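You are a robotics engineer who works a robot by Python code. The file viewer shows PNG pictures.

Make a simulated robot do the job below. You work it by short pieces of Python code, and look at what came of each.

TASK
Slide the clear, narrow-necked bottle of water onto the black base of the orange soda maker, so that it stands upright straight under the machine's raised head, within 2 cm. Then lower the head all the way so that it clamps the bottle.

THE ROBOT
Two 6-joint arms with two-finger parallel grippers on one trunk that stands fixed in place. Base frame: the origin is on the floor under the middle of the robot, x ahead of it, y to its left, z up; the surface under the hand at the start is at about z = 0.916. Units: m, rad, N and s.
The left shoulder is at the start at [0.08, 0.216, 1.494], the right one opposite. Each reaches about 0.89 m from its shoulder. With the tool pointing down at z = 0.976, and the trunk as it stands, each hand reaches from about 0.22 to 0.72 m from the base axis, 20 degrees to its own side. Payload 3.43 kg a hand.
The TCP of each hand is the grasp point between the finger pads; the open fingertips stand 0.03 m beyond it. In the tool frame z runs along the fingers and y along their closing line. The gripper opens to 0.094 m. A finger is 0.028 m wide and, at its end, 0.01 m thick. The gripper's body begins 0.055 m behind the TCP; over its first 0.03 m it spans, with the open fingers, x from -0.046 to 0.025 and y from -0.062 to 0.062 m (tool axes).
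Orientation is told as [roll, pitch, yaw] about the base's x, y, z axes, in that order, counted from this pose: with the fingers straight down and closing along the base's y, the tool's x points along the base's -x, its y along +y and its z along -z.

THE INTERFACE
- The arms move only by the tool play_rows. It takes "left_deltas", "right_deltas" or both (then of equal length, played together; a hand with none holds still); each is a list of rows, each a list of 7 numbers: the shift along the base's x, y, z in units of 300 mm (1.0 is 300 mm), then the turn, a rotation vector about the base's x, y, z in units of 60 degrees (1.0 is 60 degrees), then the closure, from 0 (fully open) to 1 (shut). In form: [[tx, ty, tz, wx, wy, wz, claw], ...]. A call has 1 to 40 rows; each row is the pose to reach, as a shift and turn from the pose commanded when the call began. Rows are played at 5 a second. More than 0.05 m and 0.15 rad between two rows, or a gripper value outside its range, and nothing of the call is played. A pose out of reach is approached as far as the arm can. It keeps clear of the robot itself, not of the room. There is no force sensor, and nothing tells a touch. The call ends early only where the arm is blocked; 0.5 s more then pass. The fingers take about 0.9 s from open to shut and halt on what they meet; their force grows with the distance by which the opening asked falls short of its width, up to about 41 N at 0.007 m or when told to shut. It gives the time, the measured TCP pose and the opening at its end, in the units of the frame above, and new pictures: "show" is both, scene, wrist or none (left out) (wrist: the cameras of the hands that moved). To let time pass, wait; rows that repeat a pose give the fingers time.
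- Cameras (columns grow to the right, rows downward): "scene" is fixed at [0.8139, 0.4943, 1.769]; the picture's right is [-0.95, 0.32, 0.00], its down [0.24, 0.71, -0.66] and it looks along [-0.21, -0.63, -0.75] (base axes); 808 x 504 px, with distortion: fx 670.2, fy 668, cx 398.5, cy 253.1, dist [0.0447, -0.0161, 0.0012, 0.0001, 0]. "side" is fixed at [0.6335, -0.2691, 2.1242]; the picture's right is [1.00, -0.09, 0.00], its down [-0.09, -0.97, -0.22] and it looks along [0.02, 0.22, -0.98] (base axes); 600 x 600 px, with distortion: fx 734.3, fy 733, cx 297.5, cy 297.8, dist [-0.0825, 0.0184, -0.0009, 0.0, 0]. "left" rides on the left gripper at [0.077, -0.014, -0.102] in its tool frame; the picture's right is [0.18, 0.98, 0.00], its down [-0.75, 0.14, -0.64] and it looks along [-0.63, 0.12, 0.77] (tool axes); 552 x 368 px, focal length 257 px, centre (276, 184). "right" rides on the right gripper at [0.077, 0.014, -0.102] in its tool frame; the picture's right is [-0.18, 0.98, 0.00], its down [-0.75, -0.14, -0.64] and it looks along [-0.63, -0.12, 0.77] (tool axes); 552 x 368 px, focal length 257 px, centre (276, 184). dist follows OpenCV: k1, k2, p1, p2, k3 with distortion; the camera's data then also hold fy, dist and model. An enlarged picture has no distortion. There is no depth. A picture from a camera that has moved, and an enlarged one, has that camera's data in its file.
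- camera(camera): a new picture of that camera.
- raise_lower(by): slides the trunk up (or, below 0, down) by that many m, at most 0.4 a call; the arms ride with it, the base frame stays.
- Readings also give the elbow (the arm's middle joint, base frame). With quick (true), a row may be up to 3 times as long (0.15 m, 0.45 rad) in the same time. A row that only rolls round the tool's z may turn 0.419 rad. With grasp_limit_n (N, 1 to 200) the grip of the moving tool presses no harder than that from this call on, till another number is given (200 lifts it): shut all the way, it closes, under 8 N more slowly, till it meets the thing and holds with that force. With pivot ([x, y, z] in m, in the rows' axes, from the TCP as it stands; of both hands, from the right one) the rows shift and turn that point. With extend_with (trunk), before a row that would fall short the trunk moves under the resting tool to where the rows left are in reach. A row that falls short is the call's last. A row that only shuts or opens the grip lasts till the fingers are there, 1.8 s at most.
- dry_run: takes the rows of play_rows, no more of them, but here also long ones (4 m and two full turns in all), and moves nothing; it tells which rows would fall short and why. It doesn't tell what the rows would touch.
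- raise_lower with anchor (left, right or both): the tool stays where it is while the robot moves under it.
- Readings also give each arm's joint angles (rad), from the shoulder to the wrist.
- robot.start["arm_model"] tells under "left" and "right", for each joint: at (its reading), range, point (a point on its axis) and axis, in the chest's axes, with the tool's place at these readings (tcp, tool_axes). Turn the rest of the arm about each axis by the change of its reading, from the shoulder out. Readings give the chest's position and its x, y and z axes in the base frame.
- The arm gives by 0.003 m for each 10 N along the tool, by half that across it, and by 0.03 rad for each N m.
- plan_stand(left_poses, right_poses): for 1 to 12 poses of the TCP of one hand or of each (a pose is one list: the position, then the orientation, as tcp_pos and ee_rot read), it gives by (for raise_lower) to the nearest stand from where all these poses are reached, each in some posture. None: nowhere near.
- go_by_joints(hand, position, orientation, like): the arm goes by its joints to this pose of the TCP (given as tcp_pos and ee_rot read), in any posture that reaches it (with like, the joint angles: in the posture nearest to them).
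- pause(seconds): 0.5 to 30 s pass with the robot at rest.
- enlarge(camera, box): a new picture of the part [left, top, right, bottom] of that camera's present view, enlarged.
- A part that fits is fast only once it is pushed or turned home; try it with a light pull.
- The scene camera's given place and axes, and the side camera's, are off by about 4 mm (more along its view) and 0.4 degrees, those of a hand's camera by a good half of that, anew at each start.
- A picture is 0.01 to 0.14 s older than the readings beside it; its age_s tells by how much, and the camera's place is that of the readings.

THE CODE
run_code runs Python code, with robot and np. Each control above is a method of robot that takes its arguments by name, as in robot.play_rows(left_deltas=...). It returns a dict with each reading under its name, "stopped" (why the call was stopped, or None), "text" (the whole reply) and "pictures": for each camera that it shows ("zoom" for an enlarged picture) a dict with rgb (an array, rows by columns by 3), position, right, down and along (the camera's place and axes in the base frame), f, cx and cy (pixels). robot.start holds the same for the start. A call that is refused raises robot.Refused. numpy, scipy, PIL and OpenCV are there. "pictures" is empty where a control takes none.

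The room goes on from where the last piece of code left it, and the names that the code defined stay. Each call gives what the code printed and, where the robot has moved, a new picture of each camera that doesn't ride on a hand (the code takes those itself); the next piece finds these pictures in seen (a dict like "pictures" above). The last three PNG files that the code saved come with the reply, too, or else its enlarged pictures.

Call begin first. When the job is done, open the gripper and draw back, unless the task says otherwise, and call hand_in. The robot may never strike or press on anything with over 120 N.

Request:
begin()

```text
The code runs in /workdir/runs/start0.
time: 0.0
left_tcp_pos: [0.6822, 0.2156, 1.1707]
left_ee_rot: [-0.001, 0.001, 0.0]
left_width: 0.0941
left_joint angles: [0.0, 0.848, 0.0, 1.136, 0.0, -1.984, 0.0]
left_elbow: [0.3752, 0.2168, 1.2807]
right_tcp_pos: [0.5186, -0.6536, 1.161]
right_ee_rot: [0.001, -0.001, 0.0]
right_width: 0.0941
right_joint angles: [0.787, 0.904, 0.0, 0.998, 0.0, -1.902, -0.787]
right_elbow: [0.2984, -0.4315, 1.2991]
trunk travel left (down, up): [-0.825, 0.015]
chest position: [0.0, -0.0001, 1.4936]
chest axes: [[1.0, 0.0, -0.0003], [0.0, 1.0, 0.0001], [0.0003, -0.0001, 1.0]]
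at 0 s; pictures: scene, side
```

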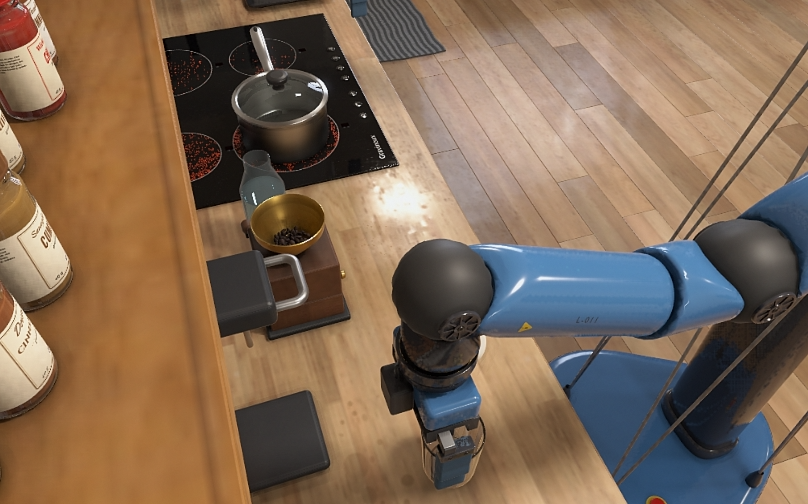

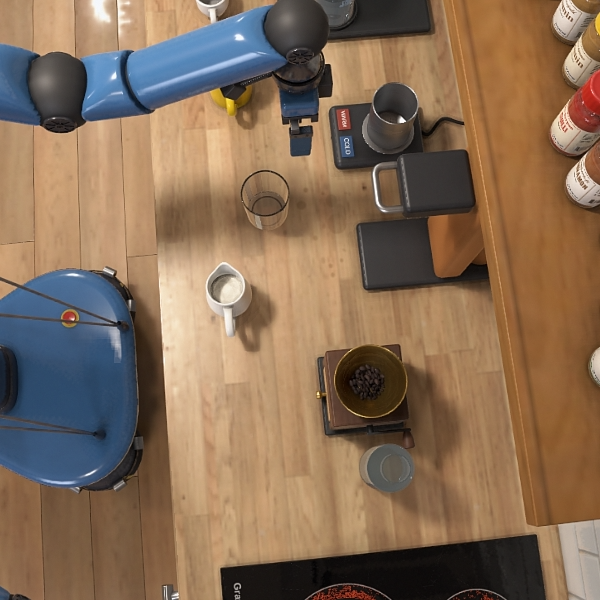

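```python
from PIL import Image
import cv2, json
def save(p,name):
    Image.fromarray(np.asarray(p['rgb']).astype('uint8')).save(name)
print(robot.start.keys())
print(robot.start['arm_model'])
r=robot.camera(camera='left'); save(r['pictures']['left'],'l.png'); print({k:v for k,v in r['pictures']['left'].items() if k!='rgb'})
r=robot.camera(camera='right'); save(r['pictures']['right'],'r.png')
r=robot.enlarge(camera='side',box=[290,110,530,350]); save(r['pictures']['zoom'],'z.png');print({k:v for k,v in r['pictures']['zoom'].items() if k!='rgb'})
```

```text
dict_keys(['stopped', 'text', 'time', 'left_tcp_pos', 'left_ee_rot', 'left_width', 'left_joint angles', 'left_elbow', 'right_tcp_pos', 'right_ee_rot', 'right_width', 'right_joint angles', 'right_elbow', 'trunk travel left (down, up)', 'chest position', 'chest axes', 'pictures', 'arm_model'])
{'left': {'at': [0.0, 0.84858, 0.0, 1.13551, -0.00035, -1.98426, -0.00035], 'range': [[-1.8675, 1.8675], [-1.15192, 2.16421], [0.0, 0.0], [0.03491, 2.56563], [-2.86234, 2.86234], [-2.00713, 2.00713], [-3.00197, 3.00197]], 'point': [[0.0795, 0.2158, 0.1021], [0.0795, 0.2158, 0.0002], [0.1612, 0.2158, -0.0716], [0.376, 0.2158, -0.2115], [0.484, 0.2157, -0.2045], [0.6817, 0.2157, -0.1177], [0.6817, 0.2158, -0.1877]], 'axis': [[-0.0003, 0.0001, 1.0], [-0.0001, -1.0, 0.0001], [0.0, 0.0, 0.0], [-0.0001, -1.0, 0.0001], [-0.9156, 0.0, -0.402], [0.0001, -1.0, -0.0002], [-0.0002, -0.0002, 1.0]], 'slides': [False, False, False, False, False, False, False], 'tcp': [0.6817, 0.2158, -0.3227], 'tool_axes': [[-1.0, 0.0003, -0.0002], [0.0003, 1.0, 0.0002], [0.0002, 0.0002, -1.0]]}, 'right': {'at': [0.78627, 0.90391, 0.0, 0.99868, 0.00017, -1.90241, -0.78645], 'range': [[-1.8675, 1.8675], [-1.15192, 2.16421], [0.0, 0.0], [0.03491, 2.56563], [-2.86234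, 2.86234], [-2.00713, 2.00713], [-3.00197, 3.00197]], 'point': [[0.0795, -0.2155, 0.1021], [0.0795, -0.2155, 0.0003], [0.1399, -0.2759, -0.067], [0.2969, -0.4333, -0.1948], [0.3733, -0.5098, -0.1966], [0.5175, -0.6543, -0.1262], [0.5176, -0.6543, -0.1962]], 'axis': [[0.0003, -0.0001, -1.0], [-0.7078, -0.7064, -0.0001], [0.0, 0.0, 0.0], [-0.7078, -0.7064, -0.0001], [0.6678, -0.6691, 0.326], [-0.7078, -0.7065, -0.0002], [0.0005, -0.0001, -1.0]], 'slides': [False, False, False, False, False, False, False], 'tcp': [0.5176, -0.6543, -0.3312], 'tool_axes': [[-1.0, -0.0001, -0.0005], [-0.0001, 1.0, -0.0001], [0.0005, -0.0001, -1.0]]}}
{'position': array([0.6049, 0.2017, 1.2735]), 'right': array([-0.1849,  0.9828,  0.0015]), 'down': array([0.7534, 0.1408, 0.6423]), 'along': array([ 0.631 ,  0.1199, -0.7665]), 'f': 256.7, 'cx': 276.0, 'cy': 184.0, 'age_s': 0.053}
{'position': array([ 0.6335, -0.2691,  2.1242]), 'right': array([ 0.9958, -0.0913,  0.    ]), 'down': array([-0.0891, -0.9716, -0.219 ]), 'along': array([ 0.02  ,  0.2181, -0.9757]), 'f': 1810.5, 'cx': 18.7, 'cy': 469.7, 'age_s': 0.106}
at 0 s; pictures: l.png, r.png, z.png
```

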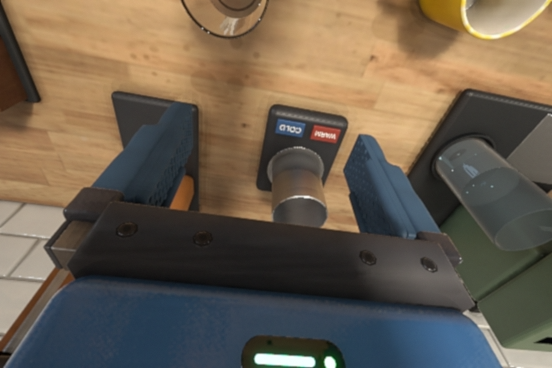

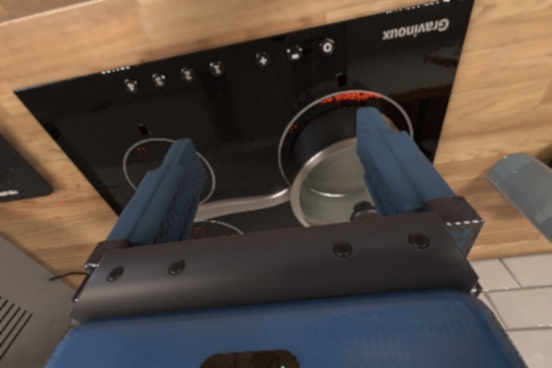

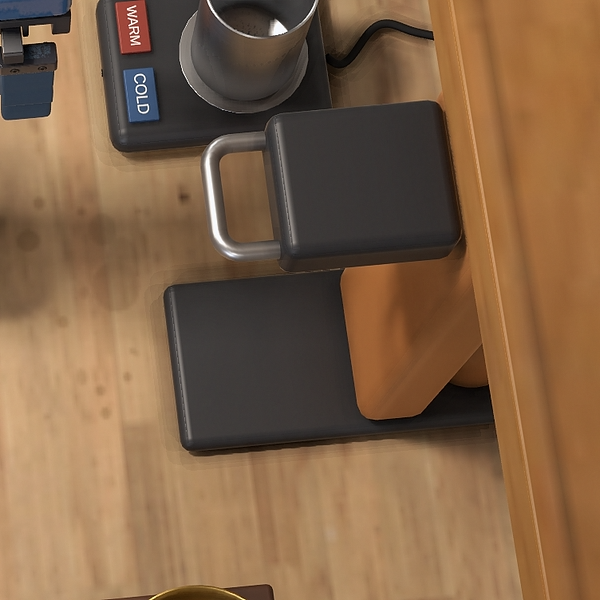

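```python
Z={}
def zoom(cam,box,name):
    r=robot.enlarge(camera=cam,box=box); p=r['pictures']['zoom']; save(p,name+'.png'); Z[name]=p; return p
Z['z0']=r['pictures']['zoom']
zoom('scene',[190,130,370,350],'s1')
zoom('scene',[190,230,400,504],'s2')
zoom('side',[300,330,470,510],'t1')
def ray(p,u,v):
    d=np.array(p['along'])+np.array(p['right'])*(u-p['cx'])/p['f']+np.array(p['down'])*(v-p['cy'])/p['f']
    return np.array(p['position']),d/np.linalg.norm(d)
def onz(p,u,v,z):
    o,d=ray(p,u,v); return o+d*(z-o[2])/d[2]
def tri(*obs):
    A=np.zeros((3,3));b=np.zeros(3);R=[]
    for p,u,v in obs:
        o,d=ray(p,u,v);M=np.eye(3)-np.outer(d,d);A+=M;b+=M@o;R.append((o,M))
    x=np.linalg.solve(A,b); return x,[round(float(np.linalg.norm(M@(x-o))),4) for o,M in R]
def proj(p,X):
    d=np.array(X)-np.array(p['position']);z=d@p['along']
    return np.array([p['cx']+p['f']*(d@p['right'])/z,p['cy']+p['f']*(d@p['down'])/z])
for k in Z: print(k,Z[k]['rgb'].shape)
```

```text
z0 (600, 600, 3)
s1 (507, 808, 3)
s2 (507, 808, 3)
t1 (600, 600, 3)
at 0 s; pictures: s1.png, s2.png, t1.png
```

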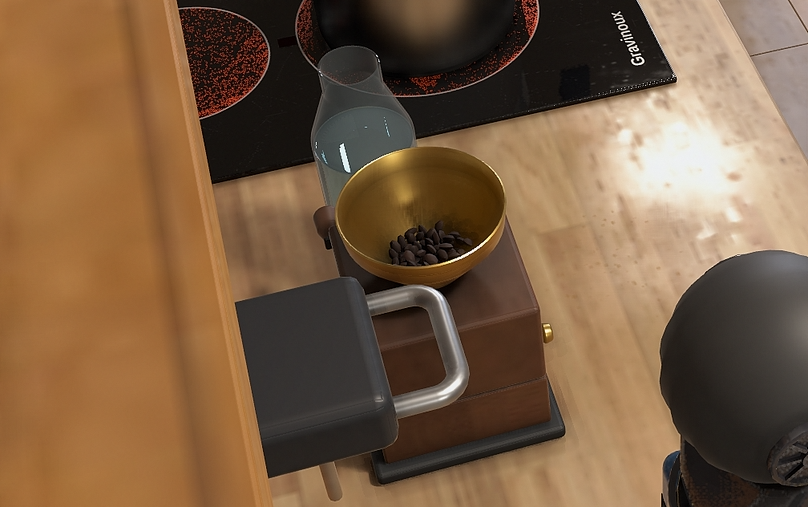

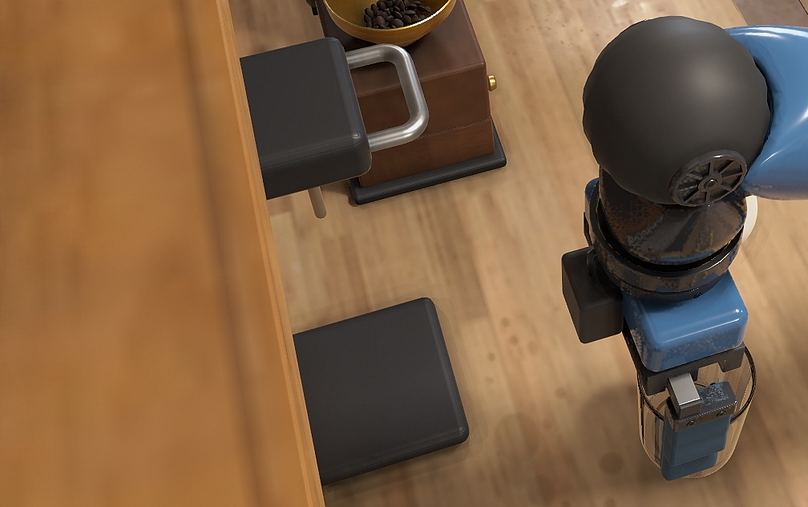

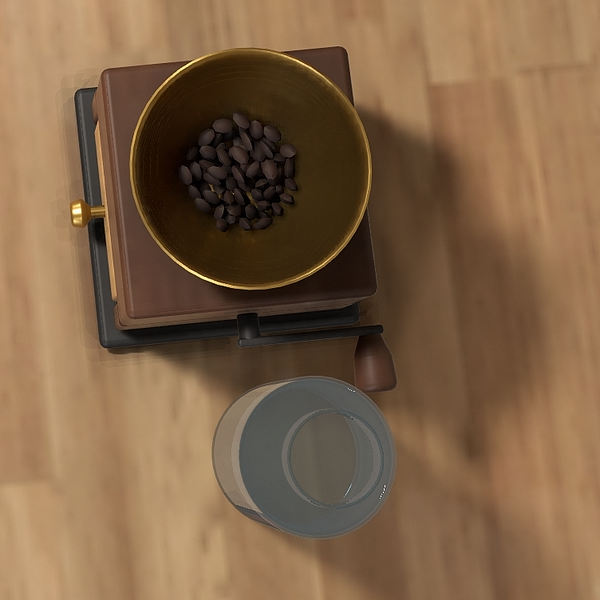

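```python
s1,s2,t1,z0=Z['s1'],Z['s2'],Z['t1'],Z['z0']
np.set_printoptions(precision=4,suppress=True)
print('mouth',tri((s1,349,63),(t1,335,458)))
print('hopper',tri((s1,421,207),(t1,251,168)))
print('head -y',tri((s1,354,280),(z0,287,254)))
print('head +y',tri((s1,386,408),(z0,274,116)))
print('handle -y',tri((s1,432,298),(z0,224,243)))
print('handle +y',tri((s1,457,387),(z0,214,150)))
print('base -y',tri((s2,428,299),(z0,186,443)))
print('base +y',tri((s2,464,432),(z0,170,290)))
print('grinder top',tri((s1,540,310),(t1,103,71)))
print('grinder base',tri((s1,564,428),(t1,77,91)))
print('crank knob',tri((s1,324,218),(t1,376,372)))
print('water',tri((s1,364,140),(t1,314,457)))
for n,(u,v) in dict(bl=(213,455)).items(): print(onz(t1,u,v,0.916))
S=robot.start['pictures']; print(S.keys()); sd=S['side']; sc=S['scene']
print({k:v for k,v in sd.items() if k!='rgb'})
for n,(u,v,z) in dict(jug=(228,285,1.0),glass=(265,191,1.04),glassb=(267,208,0.916),mug=(230,95,1.0),fro=(395,104,1.06),edge=(165,300,.916),edge2=(175,560,.916)).items(): print(n,onz(sd,u,v,z))
print('shelf',tri((sd,527,525),(sd,527,525)) if 0 else '')
```

```text
mouth (array([ 0.7679, -0.291 ,  1.1201]), [0.0037, 0.0037])
hopper (array([ 0.7496, -0.1691,  1.1008]), [0.004, 0.004])
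head -y (array([0.8008, 0.0225, 1.2582]), [0.0048, 0.0048])
head +y (array([0.8023, 0.0968, 1.259 ]), [0.0039, 0.0039])
handle -y (array([0.7705, 0.0346, 1.2482]), [0.0039, 0.0039])
handle +y (array([0.7713, 0.0859, 1.2469]), [0.0038, 0.0038])
base -y (array([0.7775, 0.004 , 0.9345]), [0.0054, 0.0054])
base +y (array([0.7784, 0.1135, 0.9322]), [0.0049, 0.0049])
grinder top (array([ 0.694 , -0.1142,  1.0454]), [0.0039, 0.0039])
grinder base (array([ 0.6867, -0.1064,  0.9292]), [0.0045, 0.0045])
crank knob (array([ 0.8051, -0.2576,  1.022 ]), [0.0053, 0.0053])
water (array([ 0.7681, -0.2912,  1.0524]), [0.0041, 0.0041])
[ 0.7316 -0.2878  0.916 ]
dict_keys(['scene', 'right', 'left', 'side'])
{'position': array([ 0.6335, -0.2691,  2.1242]), 'right': array([ 0.9958, -0.0913,  0.    ]), 'down': array([-0.0891, -0.9716, -0.219 ]), 'along': array([ 0.02  ,  0.2181, -0.9757]), 'f': 734.3, 'cx': 297.5, 'cy': 297.8, 'fy': 733.0, 'dist': array([-0.0825,  0.0184, -0.0009,  0.    ,  0.    ]), 'model': 'radial', 'age_s': 0.106}
jug [0.5494 0.0128 1.    ]
glass [0.6207 0.1484 1.04  ]
glassb [0.6202 0.1647 0.916 ]
mug [0.5759 0.3387 1.    ]
fro [0.8372 0.267  1.06  ]
edge [0.4356 0.0176 0.916 ]
edge2 [ 0.4295 -0.3993  0.916 ]
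shelf
at 0 s; pictures: none, as the robot has not moved
```

```python
from scipy.spatial.transform import Rotation as Rot, Slerp
def und(p,u,v):
    if 'dist' not in p: return u,v
    K=np.array([[p['f'],0,p['cx']],[0,p['fy'],p['cy']],[0,0,1]])
    q=cv2.undistortPoints(np.array([[[u,v]]],float),K,np.array(p['dist']))[0,0]
    return q[0]*p['f']+p['cx'],q[1]*p['f']+p['cy']
def ray(p,u,v):
    u,v=und(p,u,v)
    d=np.array(p['along'])+np.array(p['right'])*(u-p['cx'])/p['f']+np.array(p['down'])*(v-p['cy'])/p['f']
    return np.array(p['position']),d/np.linalg.norm(d)
def onp(p,u,v,ax,val):
    o,d=ray(p,u,v); return o+d*(val-o[ax])/d[ax]
# shelf edge
o1,a=ray(sc,153,0);_,b=ray(sc,250,504);n1=np.cross(a,b)
for uv in [(447,0),(527,525)]:
    o,d=ray(sd,*uv); t=(o1-o)@n1/(d@n1); print('shelf',o+t*d)
print('nozzle',onp(s1,335,497,1,0.06),onp(s1,327,464,1,0.06))
print('head bottom',onp(s1,397,440,1,0.102))
for n,(u,v,z) in dict(jug=(228,285,1.0),glass=(265,191,1.04),glassb=(267,208,0.916),mug=(230,95,1.0),fro=(395,104,1.06),edge=(165,300,.916),edge2=(175,560,.916)).items(): print(n,onz(sd,u,v,z))
print('pot',tri((sc,277,76),(robot.start['pictures']['right'],365,210)))
R0=np.diag([-1.,1,-1])
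def Rof(e): return Rot.from_euler('xyz',e).as_matrix()@R0
def eof(R): return Rot.from_matrix(R@R0.T).as_euler('xyz')
last=robot.start
def pose(h): return np.array(last[h+'_tcp_pos']),Rof(last[h+'_ee_rot'])
grip={'left':0.,'right':0.}
def rows_to(h,way,step=0.02,rstep=0.08,g=None):
    p0,Ra=pose(h); rows=[]; pc,Rc=p0,Ra
    g=grip[h] if g is None else g
    for p,R in way:
        p=pc if p is None else np.array(p,float); R=Rc if R is None else R
        rv=Rot.from_matrix(R@Rc.T).as_rotvec()
        n=max(1,int(np.ceil(max(np.linalg.norm(p-pc)/step,np.linalg.norm(rv)/rstep))))
        for i in range(1,n+1):
            s=i/n; pi=pc+s*(p-pc); Ri=Rot.from_rotvec(s*rv).as_matrix()@Rc
            rows.append(list((pi-p0)/0.3)+list(Rot.from_matrix(Ri@Ra.T).as_rotvec()/(np.pi/3))+[g])
        pc,Rc=p,R
    return [[float(x) for x in r] for r in rows]
def rep(r,h):
    print('t',r['time'],'stopped',r['stopped'],h,np.array(r[h+'_tcp_pos']),np.array(r[h+'_ee_rot']),'w',r[h+'_width'],'q',np.array(r[h+'_joint angles']),'elb',np.array(r[h+'_elbow']),'chest',r['chest position'][2])
def move(h,way,step=0.02,rstep=0.08,**kw):
    global last
    rows=rows_to(h,way,step,rstep)
    assert len(rows)<=40,len(rows)
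    r=robot.play_rows(**{h+'_deltas':rows},**kw); last=r; rep(r,h)
    if r['stopped']: print(r['text'])
    return r
def dry(h,way,step=0.03,rstep=0.12):
    r=robot.dry_run(**{h+'_deltas':rows_to(h,way,step,rstep)}); print(r['text']); return r
def cam(c,name,scale=1):
    p=robot.camera(camera=c)['pictures'][c]; Z[name]=p; save(p,name+'.png'); return p
def tool(yaw,down,up=False):
    # fingers point at azimuth yaw, 'down' deg below horizontal; up: camera on top
    R=Rof([0,-np.radians(90-down),np.radians(yaw)])
    if up: R=R@np.diag([-1.,-1,1])
    return R
dry('left',[([0.60,0.16,1.19],tool(-15,35))])
```

```text
shelf [0.8455 0.2149 1.4102]
shelf [ 0.8467 -0.3502  1.4017]
nozzle [0.8378 0.06   1.1569] [0.837  0.06   1.1837]
head bottom [0.8048 0.102  1.244 ]
jug [0.5493 0.0128 1.    ]
glass [0.6207 0.149  1.04  ]
glassb [0.6202 0.1652 0.916 ]
mug [0.5753 0.3418 1.    ]
fro [0.8386 0.2696 1.06  ]
edge [0.435  0.0176 0.916 ]
edge2 [ 0.4266 -0.4052  0.916 ]
pot (array([ 0.6837, -0.5804,  1.0521]), [0.0073, 0.0073])
every row is in reach
at 0 s; pictures: scene, side
```

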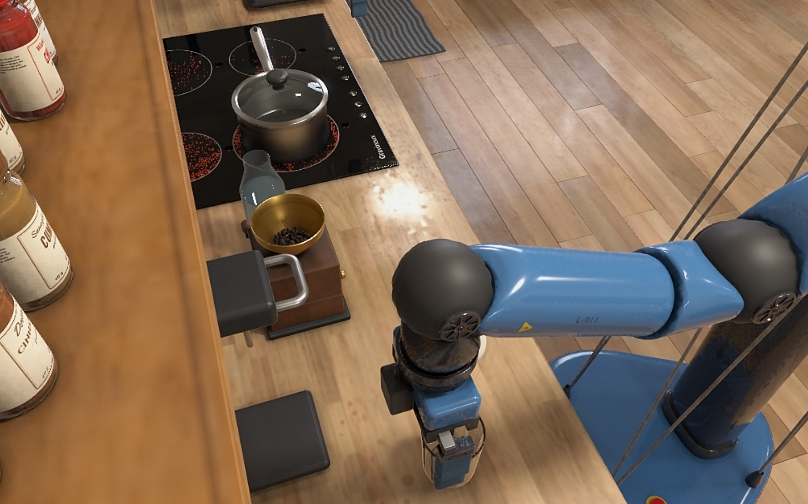

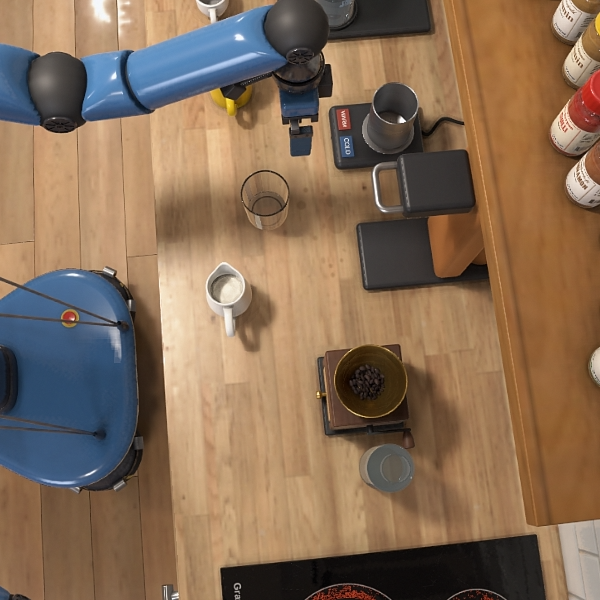

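```python
move('left',[([0.64,0.14,1.20],tool(-18,32))])
cam('left','l1')
p=robot.enlarge(camera='left',box=[140,0,420,230])['pictures']['zoom']; Z['l1z']=p; save(p,'l1z.png')
```

```text
t 3.2 stopped None left [0.6398 0.1405 1.202 ] [ 0.008 -1.012 -0.315] w 0.0941 q [-0.059  0.229  0.     1.983  0.225 -1.22  -0.216] elb [0.1979 0.2103 1.1496] chest 1.4934
at 3 s; pictures: scene, side, l1.png, l1z.png
```

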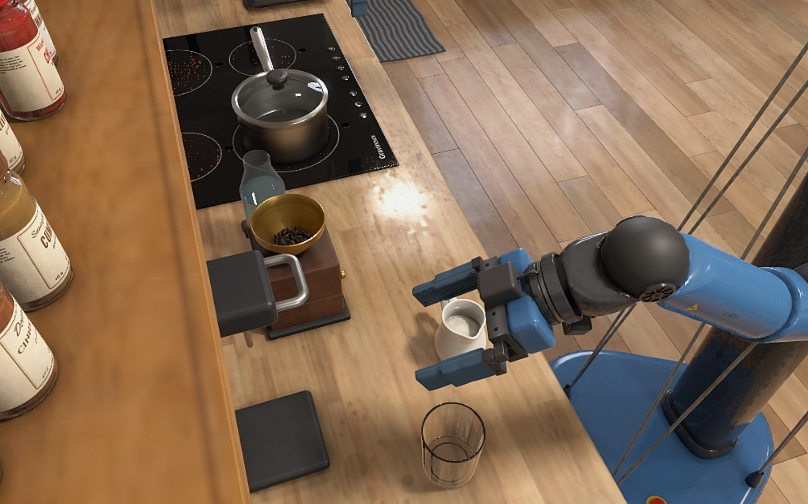

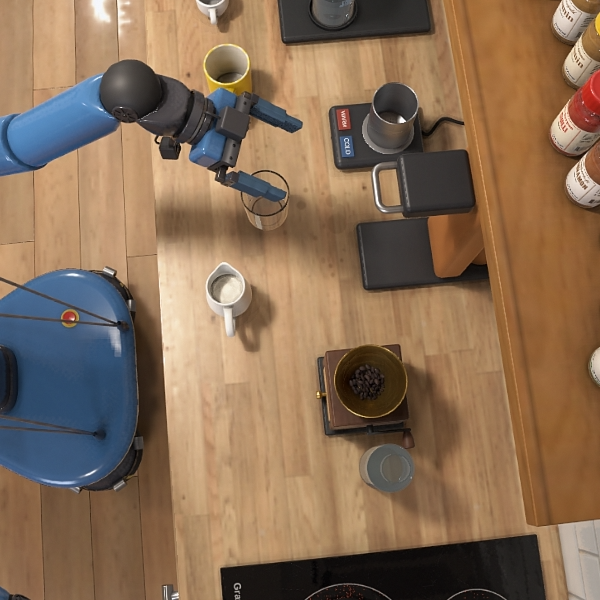

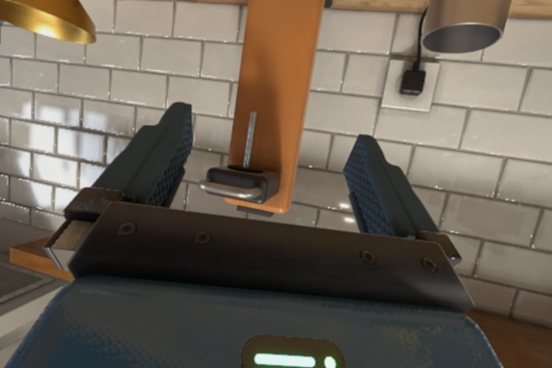

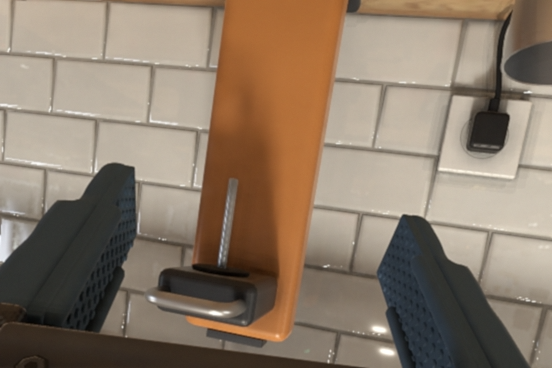

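```python
l1z=Z['l1z']
print('nozzle tip',tri((l1z,233,179),(s1,335,497)))
p=zoom('left',[185,100,305,225],'l2z')
p=zoom('scene',[200,235,330,360],'s3')
```

```text
nozzle tip (array([0.8385, 0.0562, 1.1476]), [0.0023, 0.0023])
at 3 s; pictures: l2z.png, s3.png
```

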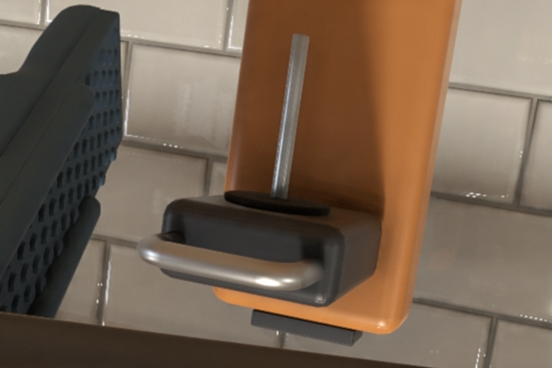

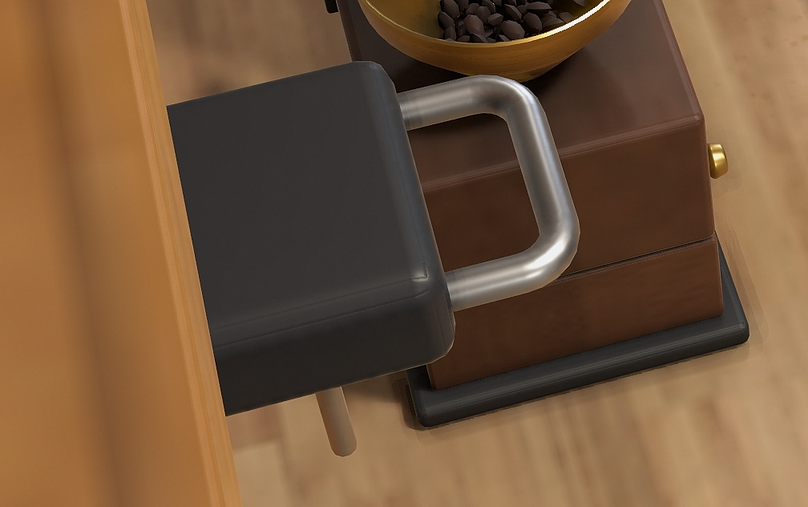

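```python
move('left',[([0.70,0.17,1.13],tool(-30,48))])
cam('left','l3')
move('left',[([0.70,-0.02,1.15],tool(18,48))])
cam('left','l4')
```

```text
t 4.7 stopped None left [0.6991 0.1708 1.1269] [-0.004 -0.734 -0.528] w 0.0941 q [ 0.051  0.463  0.     1.52   0.387 -1.353 -0.541] elb [0.2762 0.2263 1.1843] chest 1.494
t 7.4 stopped None left [ 0.6994 -0.022   1.1502] [-0.005 -0.732  0.32 ] w 0.0941 q [-0.518  0.661  0.     1.255 -0.525 -1.398  0.789] elb [0.2964 0.0874 1.229 ] chest 1.494
at 7 s; pictures: scene, side, l3.png, l4.png
```

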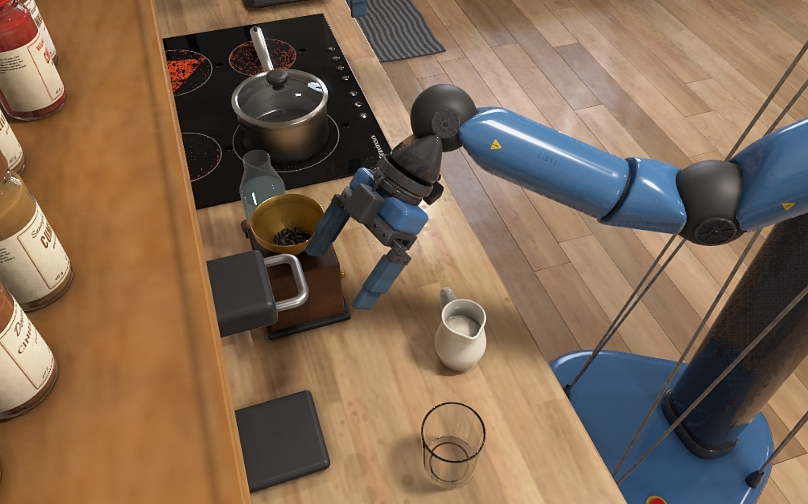

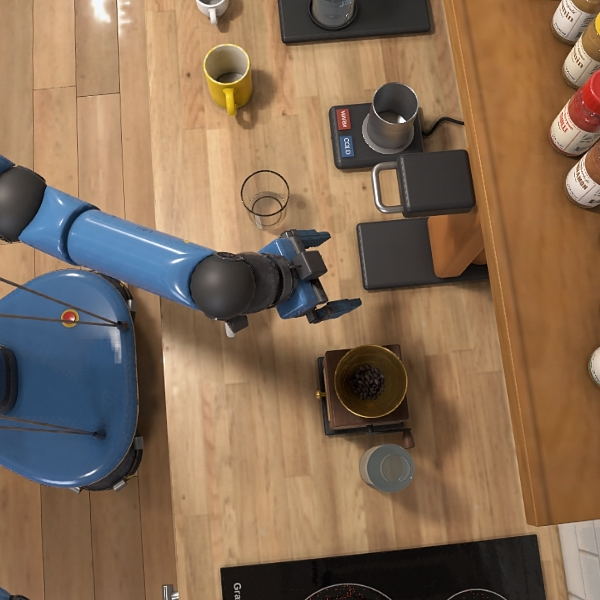

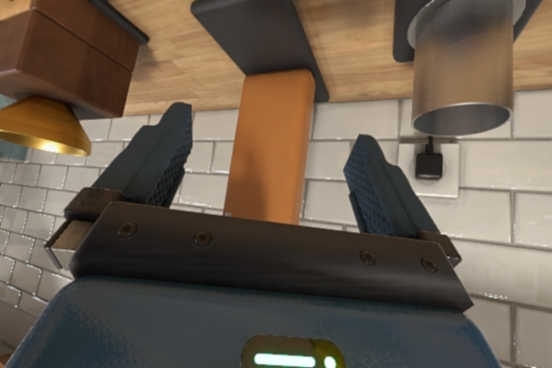

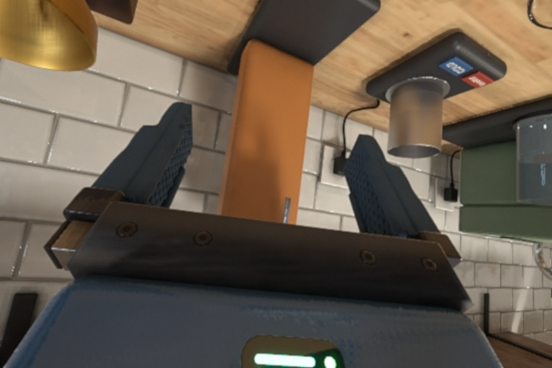

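```python
zoom('left',[240,160,330,220],'l4z')
move('left',[([0.72,-0.01,1.11],tool(18,65))])
zoom('left',[170,0,440,180],'l5z')
move('left',[([0.72,0.15,1.11],tool(-25,65))])
zoom('left',[130,0,400,180],'l6z')
```

```text
t 8.8 stopped None left [ 0.721  -0.0088  1.1099] [ 0.005 -0.44   0.317] w 0.0941 q [-0.424  0.833  0.     0.913 -0.298 -1.419  0.737] elb [0.3469 0.0957 1.2775] chest 1.4936
t 11.4 stopped None left [0.7223 0.1498 1.1114] [-0.001 -0.433 -0.436] w 0.0941 q [-0.054  0.661  0.     1.237  0.159 -1.497 -0.363] elb [0.3287 0.2028 1.2315] chest 1.4936
at 11 s; pictures: scene, side, l4z.png, l5z.png, l6z.png
```

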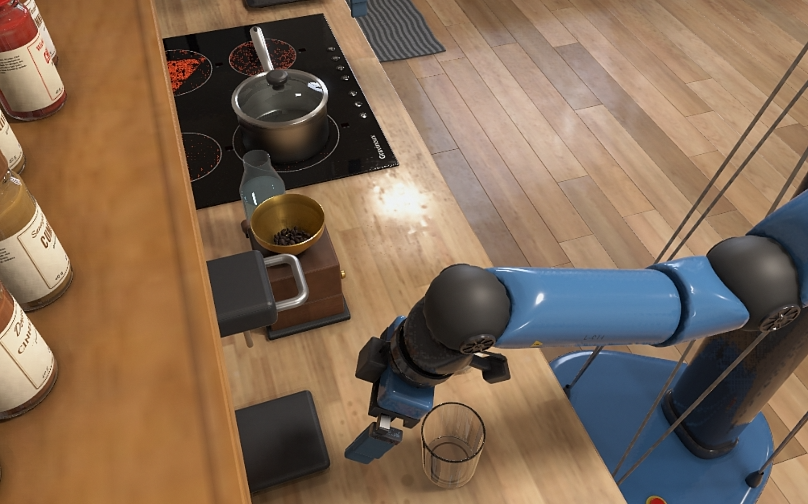

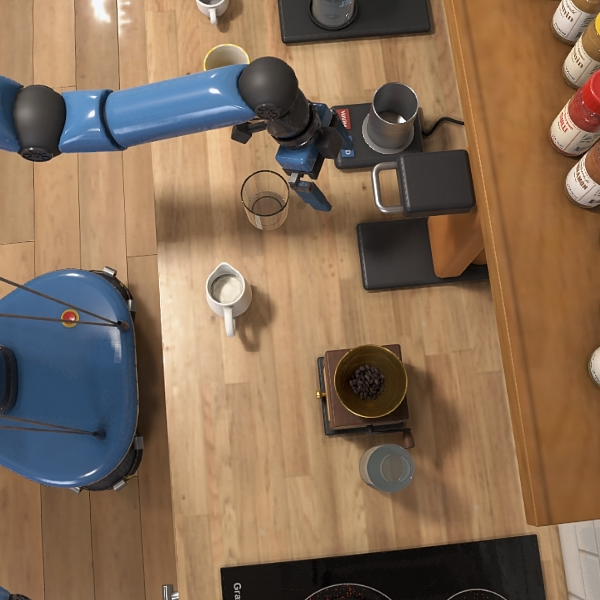

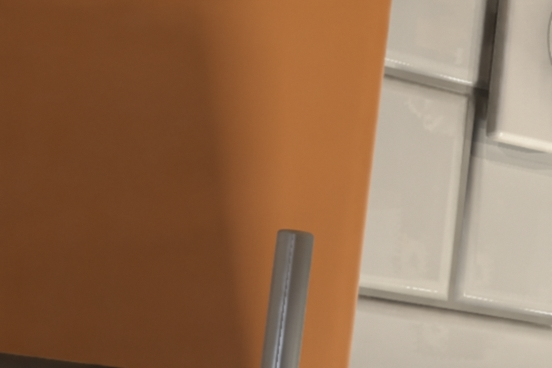

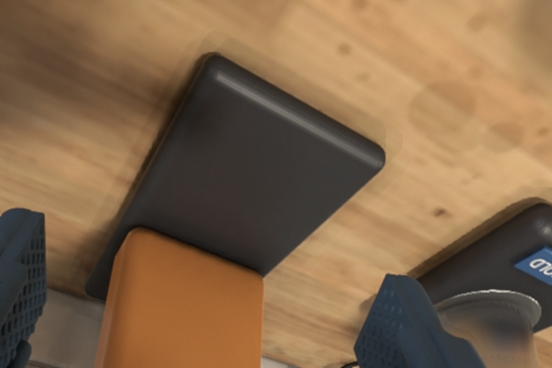

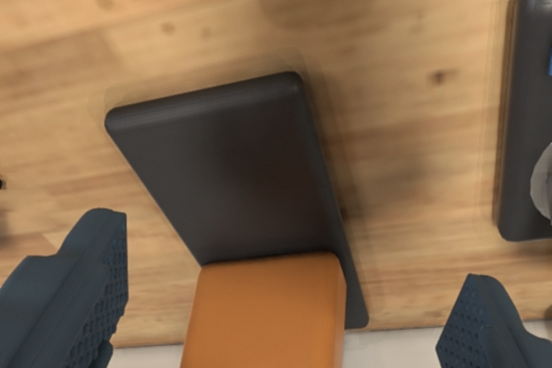

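```python
l4z,l5z,l6z,l2z,s3=[Z[k] for k in ['l4z','l5z','l6z','l2z','s3']]
print('nozzle',tri((l4z,295,232),(l2z,301,36)),tri((l4z,295,232),(l2z,301,36),(s3,346,449)))
print('knot',tri((l5z,439,212),(l6z,438,77)), tri((l5z,439,212),(l6z,438,77),(z0,184,196)), onz(z0,184,196,0.916))
print('spot',tri((l5z,345,49),(l6z,168,28)))
print('col -y',tri((l5z,135,228),(l6z,202,266)))
print('col +y',tri((l5z,263,277),(l6z,333,252)))
print('base corner -y',tri((l5z,217,72),(l6z,112,128)))
print('base corner +y',tri((l5z,378,166),(l6z,293,92)))
for uv in [(215,53),(300,98),(380,146)]: print(onz(l5z,*uv,0.918))
for uv in [(110,110),(200,89),(290,71)]: print(onz(l6z,*uv,0.918))
for uv in [(301,36),(280,197),(225,197),(330,210),(230,270)]: print(onp(l2z,*uv,0,0.8385))
```

```text
nozzle (array([0.8376, 0.059 , 1.1463]), [0.0006, 0.0006]) (array([0.8371, 0.0574, 1.1474]), [0.0019, 0.0018, 0.0033])
knot (array([0.8002, 0.1871, 0.9067]), [0.0002, 0.0002]) (array([0.7962, 0.1871, 0.9109]), [0.0035, 0.0011, 0.0038]) [0.7929 0.188  0.916 ]
spot (array([0.7446, 0.059 , 0.9086]), [0.0003, 0.0003])
col -y (array([0.902 , 0.0084, 0.929 ]), [0.0005, 0.0005])
col +y (array([0.9008, 0.1108, 0.9301]), [0.0002, 0.0002])
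base corner -y (array([0.7802, 0.0066, 0.9222]), [0.0013, 0.0013])
base corner +y (array([0.7819, 0.1144, 0.9221]), [0.0003, 0.0003])
[0.7731 0.002  0.918 ]
[0.7717 0.0517 0.918 ]
[0.773 0.108 0.918]
[0.7738 0.0089 0.918 ]
[0.7729 0.065  0.918 ]
[0.7735 0.1149 0.918 ]
[0.8385 0.0587 1.1468]
[0.8385 0.0594 1.218 ]
[0.8385 0.0334 1.2223]
[0.8385 0.0832 1.2199]
[0.8385 0.0404 1.2552]
at 11 s; pictures: none, as the robot has not moved
```

```python
move('left',[([0.66,0.22,1.22],tool(-15,55)),([0.60,0.30,1.28],tool(-10,45))])
move('right',[([0.56,-0.45,1.18],tool(15,65)),([0.66,-0.37,1.10],tool(30,45))])
cam('right','r1')
```

```text
t 14.5 stopped None left [0.5986 0.3002 1.2788] [-0.002 -0.787 -0.183] w 0.0941 q [ 0.286  0.433  0.     2.122  0.337 -1.812 -0.26 ] elb [0.259  0.2658 1.1779] chest 1.4935
t 18.9 stopped None right [ 0.6601 -0.3691  1.1024] [ 0.    -0.783  0.526] w 0.0941 q [ 0.463  0.459  0.     1.421  0.639 -1.415 -0.934] elb [ 0.2532 -0.3041  1.1849] chest 1.4935
at 19 s; pictures: scene, side, r1.png
```

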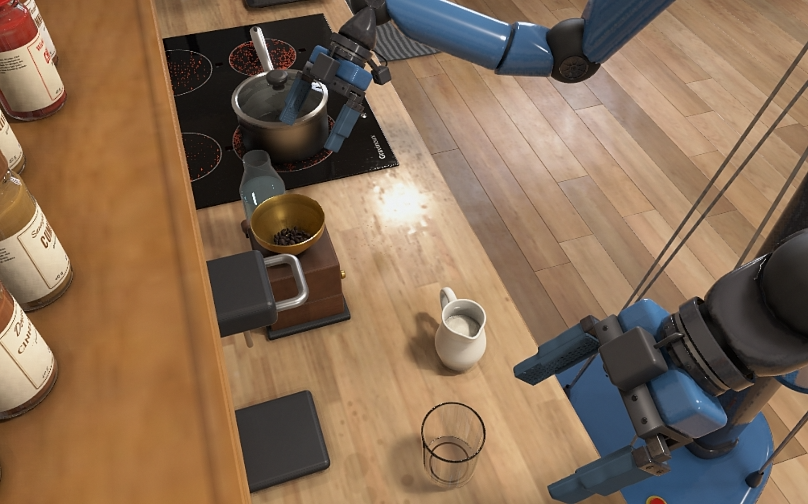

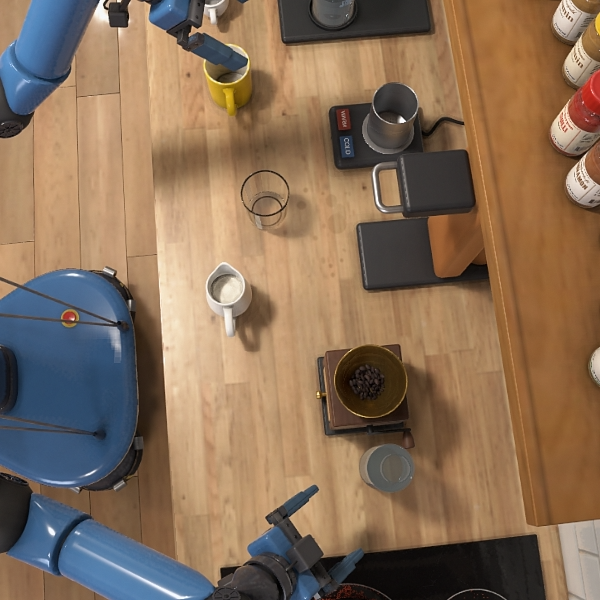

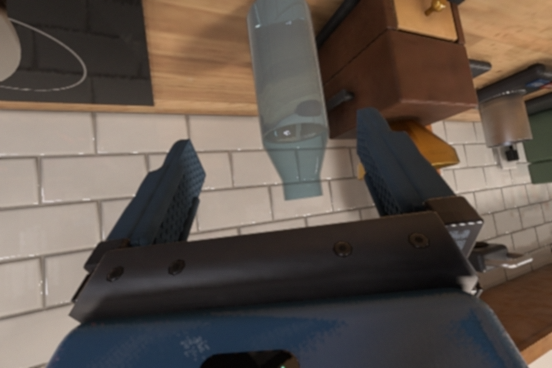

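```python
zoom('right',[150,0,465,210],'r1z')
move('right',[([0.65,-0.29,1.08],tool(3,52))])
zoom('right',[130,0,475,230],'r2z')
```

```text
t 20.9 stopped None right [ 0.6498 -0.2905  1.0774] [ 0.003 -0.664  0.046] w 0.0941 q [ 0.18   0.298  0.     1.644  0.145 -1.297 -0.218] elb [ 0.222  -0.2428  1.1588] chest 1.4935
at 21 s; pictures: scene, side, r1z.png, r2z.png
```

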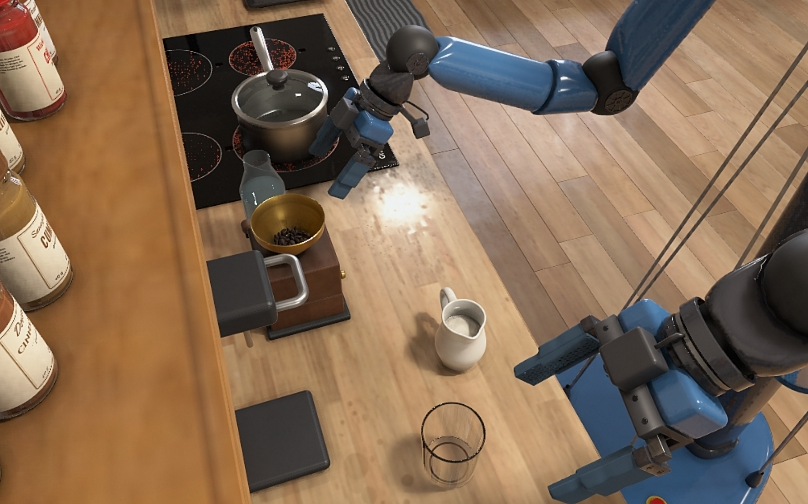

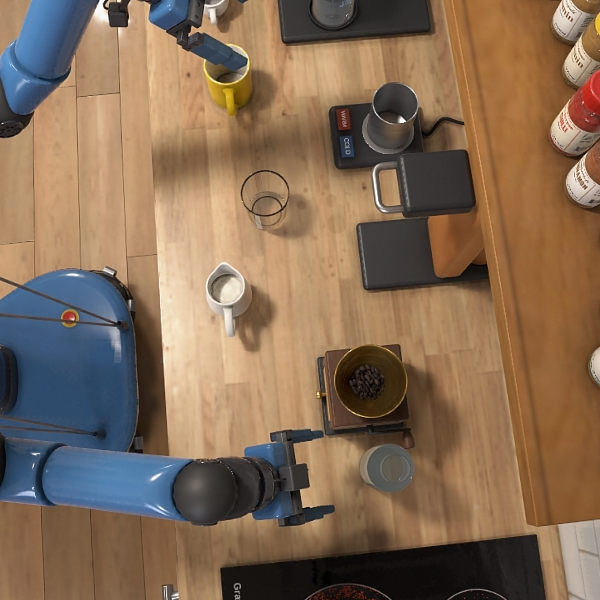

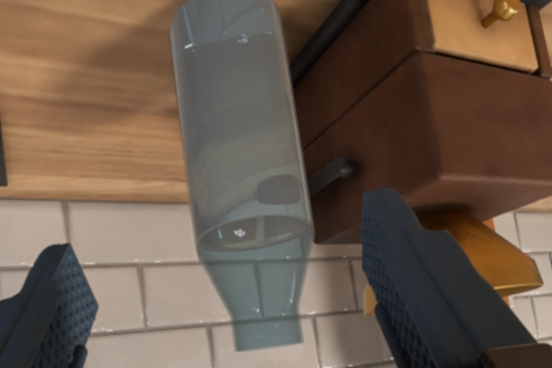

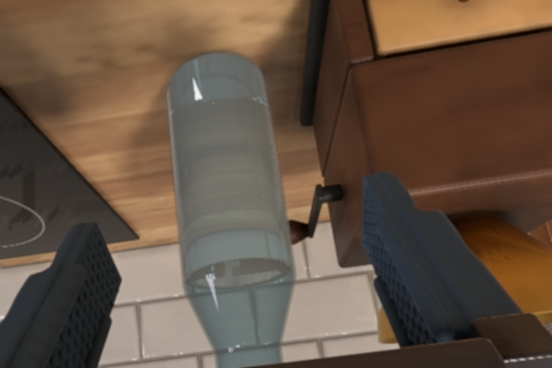

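```python
r1z,r2z=Z['r1z'],Z['r2z']
print('hub',tri((r1z,342,166),(r2z,321,193),(t1,248,340)))
print('hub',tri((r1z,342,166),(r2z,321,193)))
print('knob',tri((r1z,280,189),(t1,376,366)), 'arm end',tri((r2z,310,236),(t1,381,330)))
from scipy.optimize import least_squares
obs=[(r1z,172,50),(r1z,184,150),(r1z,195,240),(r1z,282,30),(r1z,300,140),(r1z,313,225),(r2z,168,110),(r2z,176,200),(r2z,184,275),(r2z,268,100),(r2z,283,190),(r2z,293,262)]
def res(x,obs=obs):
    out=[]
    for p,u,v in obs:
        o,d=ray(p,u,v); n=np.array([-d[1],d[0]]);n/=np.linalg.norm(n); out.append(abs((x[:2]-o[:2])@n)-x[2])
    return out
s=least_squares(res,[0.768,-0.291,0.036]); print(s.x,s.fun)
B=s.x
def prof(p,u,v,c=B):
    o,d=ray(p,u,v); t=((c[:2]-o[:2])@d[:2])/(d[:2]@d[:2]); X=o+t*d; return np.linalg.norm(X[:2]-c[:2]),X[2]
for uv in [(236,351),(303,342),(233,321),(299,313),(199,258),(313,240),(195,240)]: print(uv,np.array(prof(r1z,*uv)))
print('bottom front',onp(r2z,216,52,0,B[0]-B[2]+0.002))
```

```text
hub (array([ 0.7468, -0.2408,  1.0113]), [0.0016, 0.0025, 0.004])
hub (array([ 0.7463, -0.2435,  1.012 ]), [0.0, 0.0])
knob (array([ 0.8025, -0.2531,  1.0028]), [0.001, 0.001]) arm end (array([ 0.8058, -0.2419,  1.016 ]), [0.0036, 0.0036])
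[ 0.7681 -0.2967  0.0338] [-0.0003  0.0002  0.0005 -0.0002  0.0004  0.0003 -0.0001  0.0001 -0.0005
 -0.0005  0.0003 -0.0003]
(236, 351) [0.0192 1.1123]
(303, 342) [0.0189 1.1123]
(233, 321) [0.0186 1.0951]
(299, 313) [0.0191 1.0958]
(199, 258) [0.0333 1.0564]
(313, 240) [0.0328 1.0562]
(195, 240) [0.0343 1.0455]
bottom front [ 0.7363 -0.2923  0.916 ]
at 21 s; pictures: none, as the robot has not moved
```

```python
B=np.array([0.768,-0.2958])
Rg=tool(25,20); az=np.array([np.cos(np.radians(25)),np.sin(np.radians(25)),0])
G=np.array([B[0],B[1],1.042])-0.006*az
P=np.array([0.8376,0.059,1.064])-0.006*az
print(robot.plan_stand(right_poses=[list(map(float,list(p)+list(eof(Rg)))) for p in [G,P,G-0.1*az,G+[0,0,0.22]]])['text'])
last=robot.raise_lower(by=-0.14,anchor='right'); rep(last,'right'); rep(last,'left')
dry('right',[(G-0.10*az+[0,0,0.02],Rg),(G,None),(G+[-0.03,-0.01,0.23],None),([0.71,0.0,1.27],None),([0.71,0.01,1.13],None),([0.77,0.03,1.064],None),(P,None)],step=0.045)
```

```text
by: -0.3
t 23.6 stopped None right [ 0.6504 -0.2908  1.0788] [ 0.001 -0.664  0.046] w 0.0941 q [ 0.18   0.464  0.     1.864  0.141 -1.677 -0.166] elb [ 0.2732 -0.2516  1.0485] chest 1.3559
t 23.6 stopped None left [0.6    0.2997 1.1385] [-0.002 -0.786 -0.183] w 0.0941 q [ 0.284  0.428  0.     2.117  0.335 -1.803 -0.264] elb [0.2563 0.2677 1.0399] chest 1.3559
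every row is in reach
at 24 s; pictures: scene, side
```

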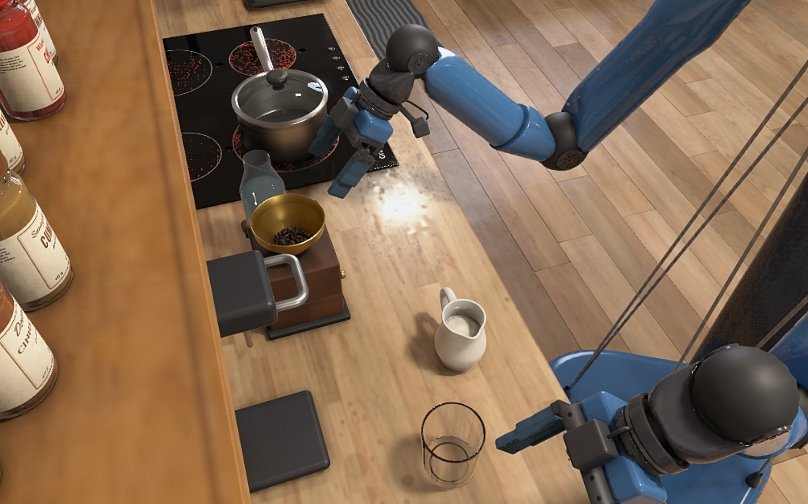

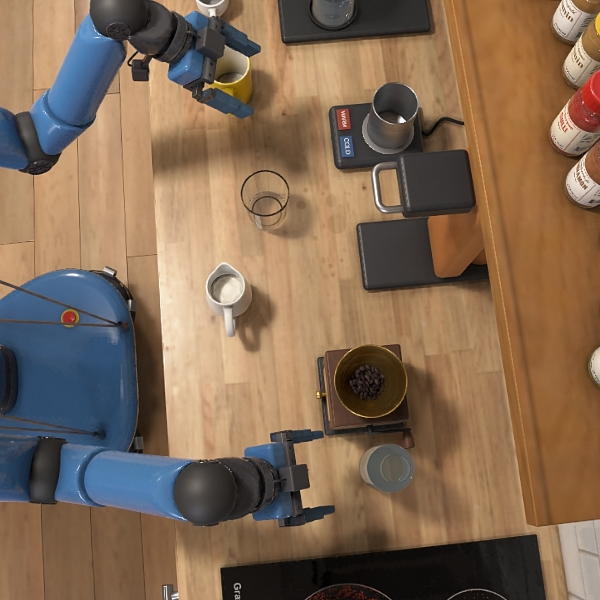

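```python
grip['right']=0.08
move('right',[(G-0.10*az+[0,0,0.02],Rg)],rstep=0.06)
move('right',[(G-0.07*az,Rg)],step=0.012)
p=cam('right','r3')
def overlay(p,pts,name,s=2):
    im=cv2.resize(np.ascontiguousarray(p['rgb']).astype('uint8'),None,fx=s,fy=s,interpolation=cv2.INTER_CUBIC)
    for X in pts:
        u,v=proj(p,X); cv2.circle(im,(int((u+.5)*s),int((v+.5)*s)),2,(255,0,0),-1)
    Image.fromarray(im).save(name)
def ring(c,r,z,n=24): return [[c[0]+r*np.cos(a),c[1]+r*np.sin(a),z] for a in np.linspace(0,2*np.pi,n,endpoint=False)]
overlay(p,ring(B,.034,1.045)+ring(B,.034,1.0)+ring(B,.034,0.96),'r3o.png')
```

```text
t 26.3 stopped None right [ 0.6729 -0.3407  1.0598] [-0.003 -1.221  0.445] w 0.086 q [ 0.459  0.363  0.     1.642  0.925 -1.175 -0.881] elb [ 0.2258 -0.2887  1.0325] chest 1.3559
t 27.3 stopped None right [ 0.698  -0.3281  1.0422] [-0.005 -1.219  0.438] w 0.086 q [ 0.41   0.393  0.     1.538  0.913 -1.087 -0.911] elb [ 0.242  -0.2862  1.0367] chest 1.3559
at 27 s; pictures: scene, side, r3.png, r3o.png
```

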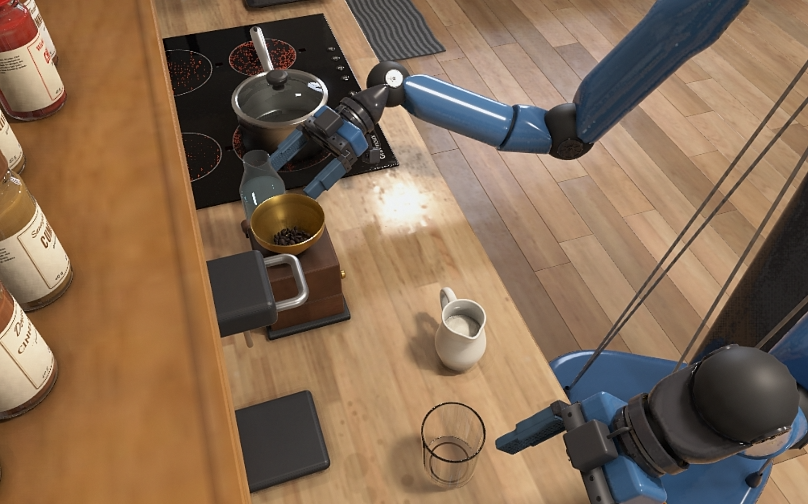

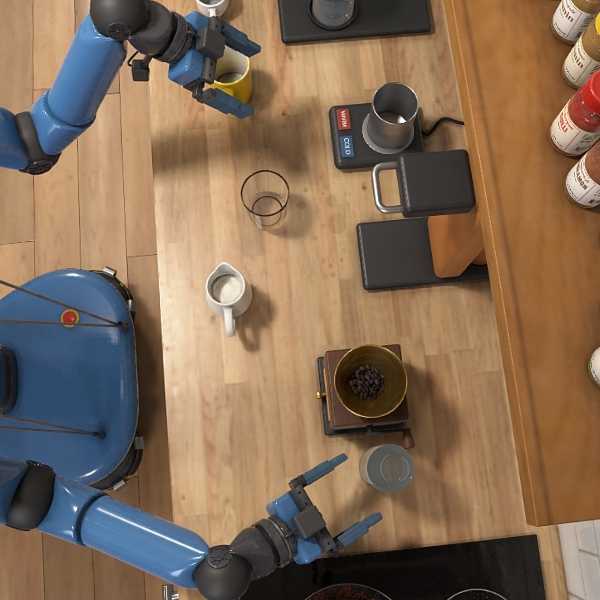

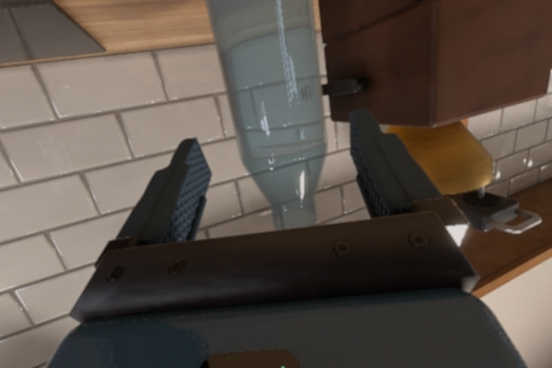

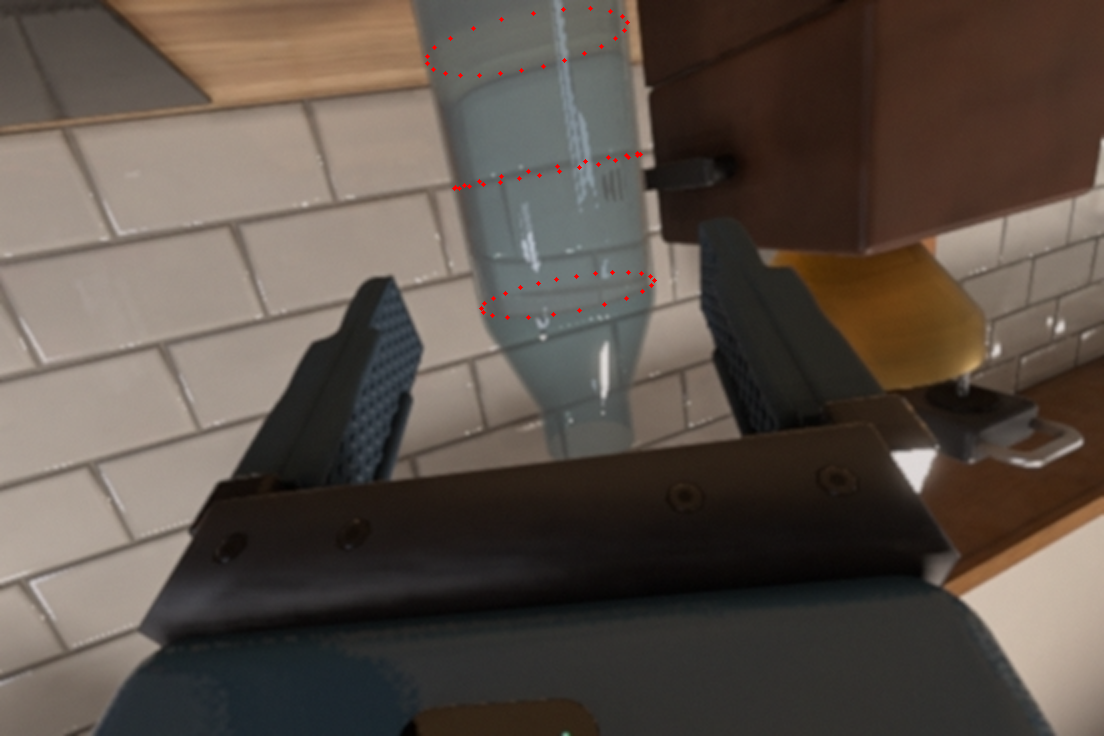

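```python
move('right',[(G+0.002*az,Rg)],step=0.008)
p=cam('right','r4')
zoom('side',[290,400,440,550],'t2')
zoom('scene',[200,100,380,230],'s4')
```

```text
t 29.9 stopped None right [ 0.7654 -0.2979  1.0425] [-0.005 -1.219  0.438] w 0.086 q [ 0.309  0.543  0.     1.293  0.89  -0.953 -0.927] elb [ 0.2915 -0.2817  1.0648] chest 1.3559
at 30 s; pictures: scene, side, r4.png, t2.png, s4.png
```

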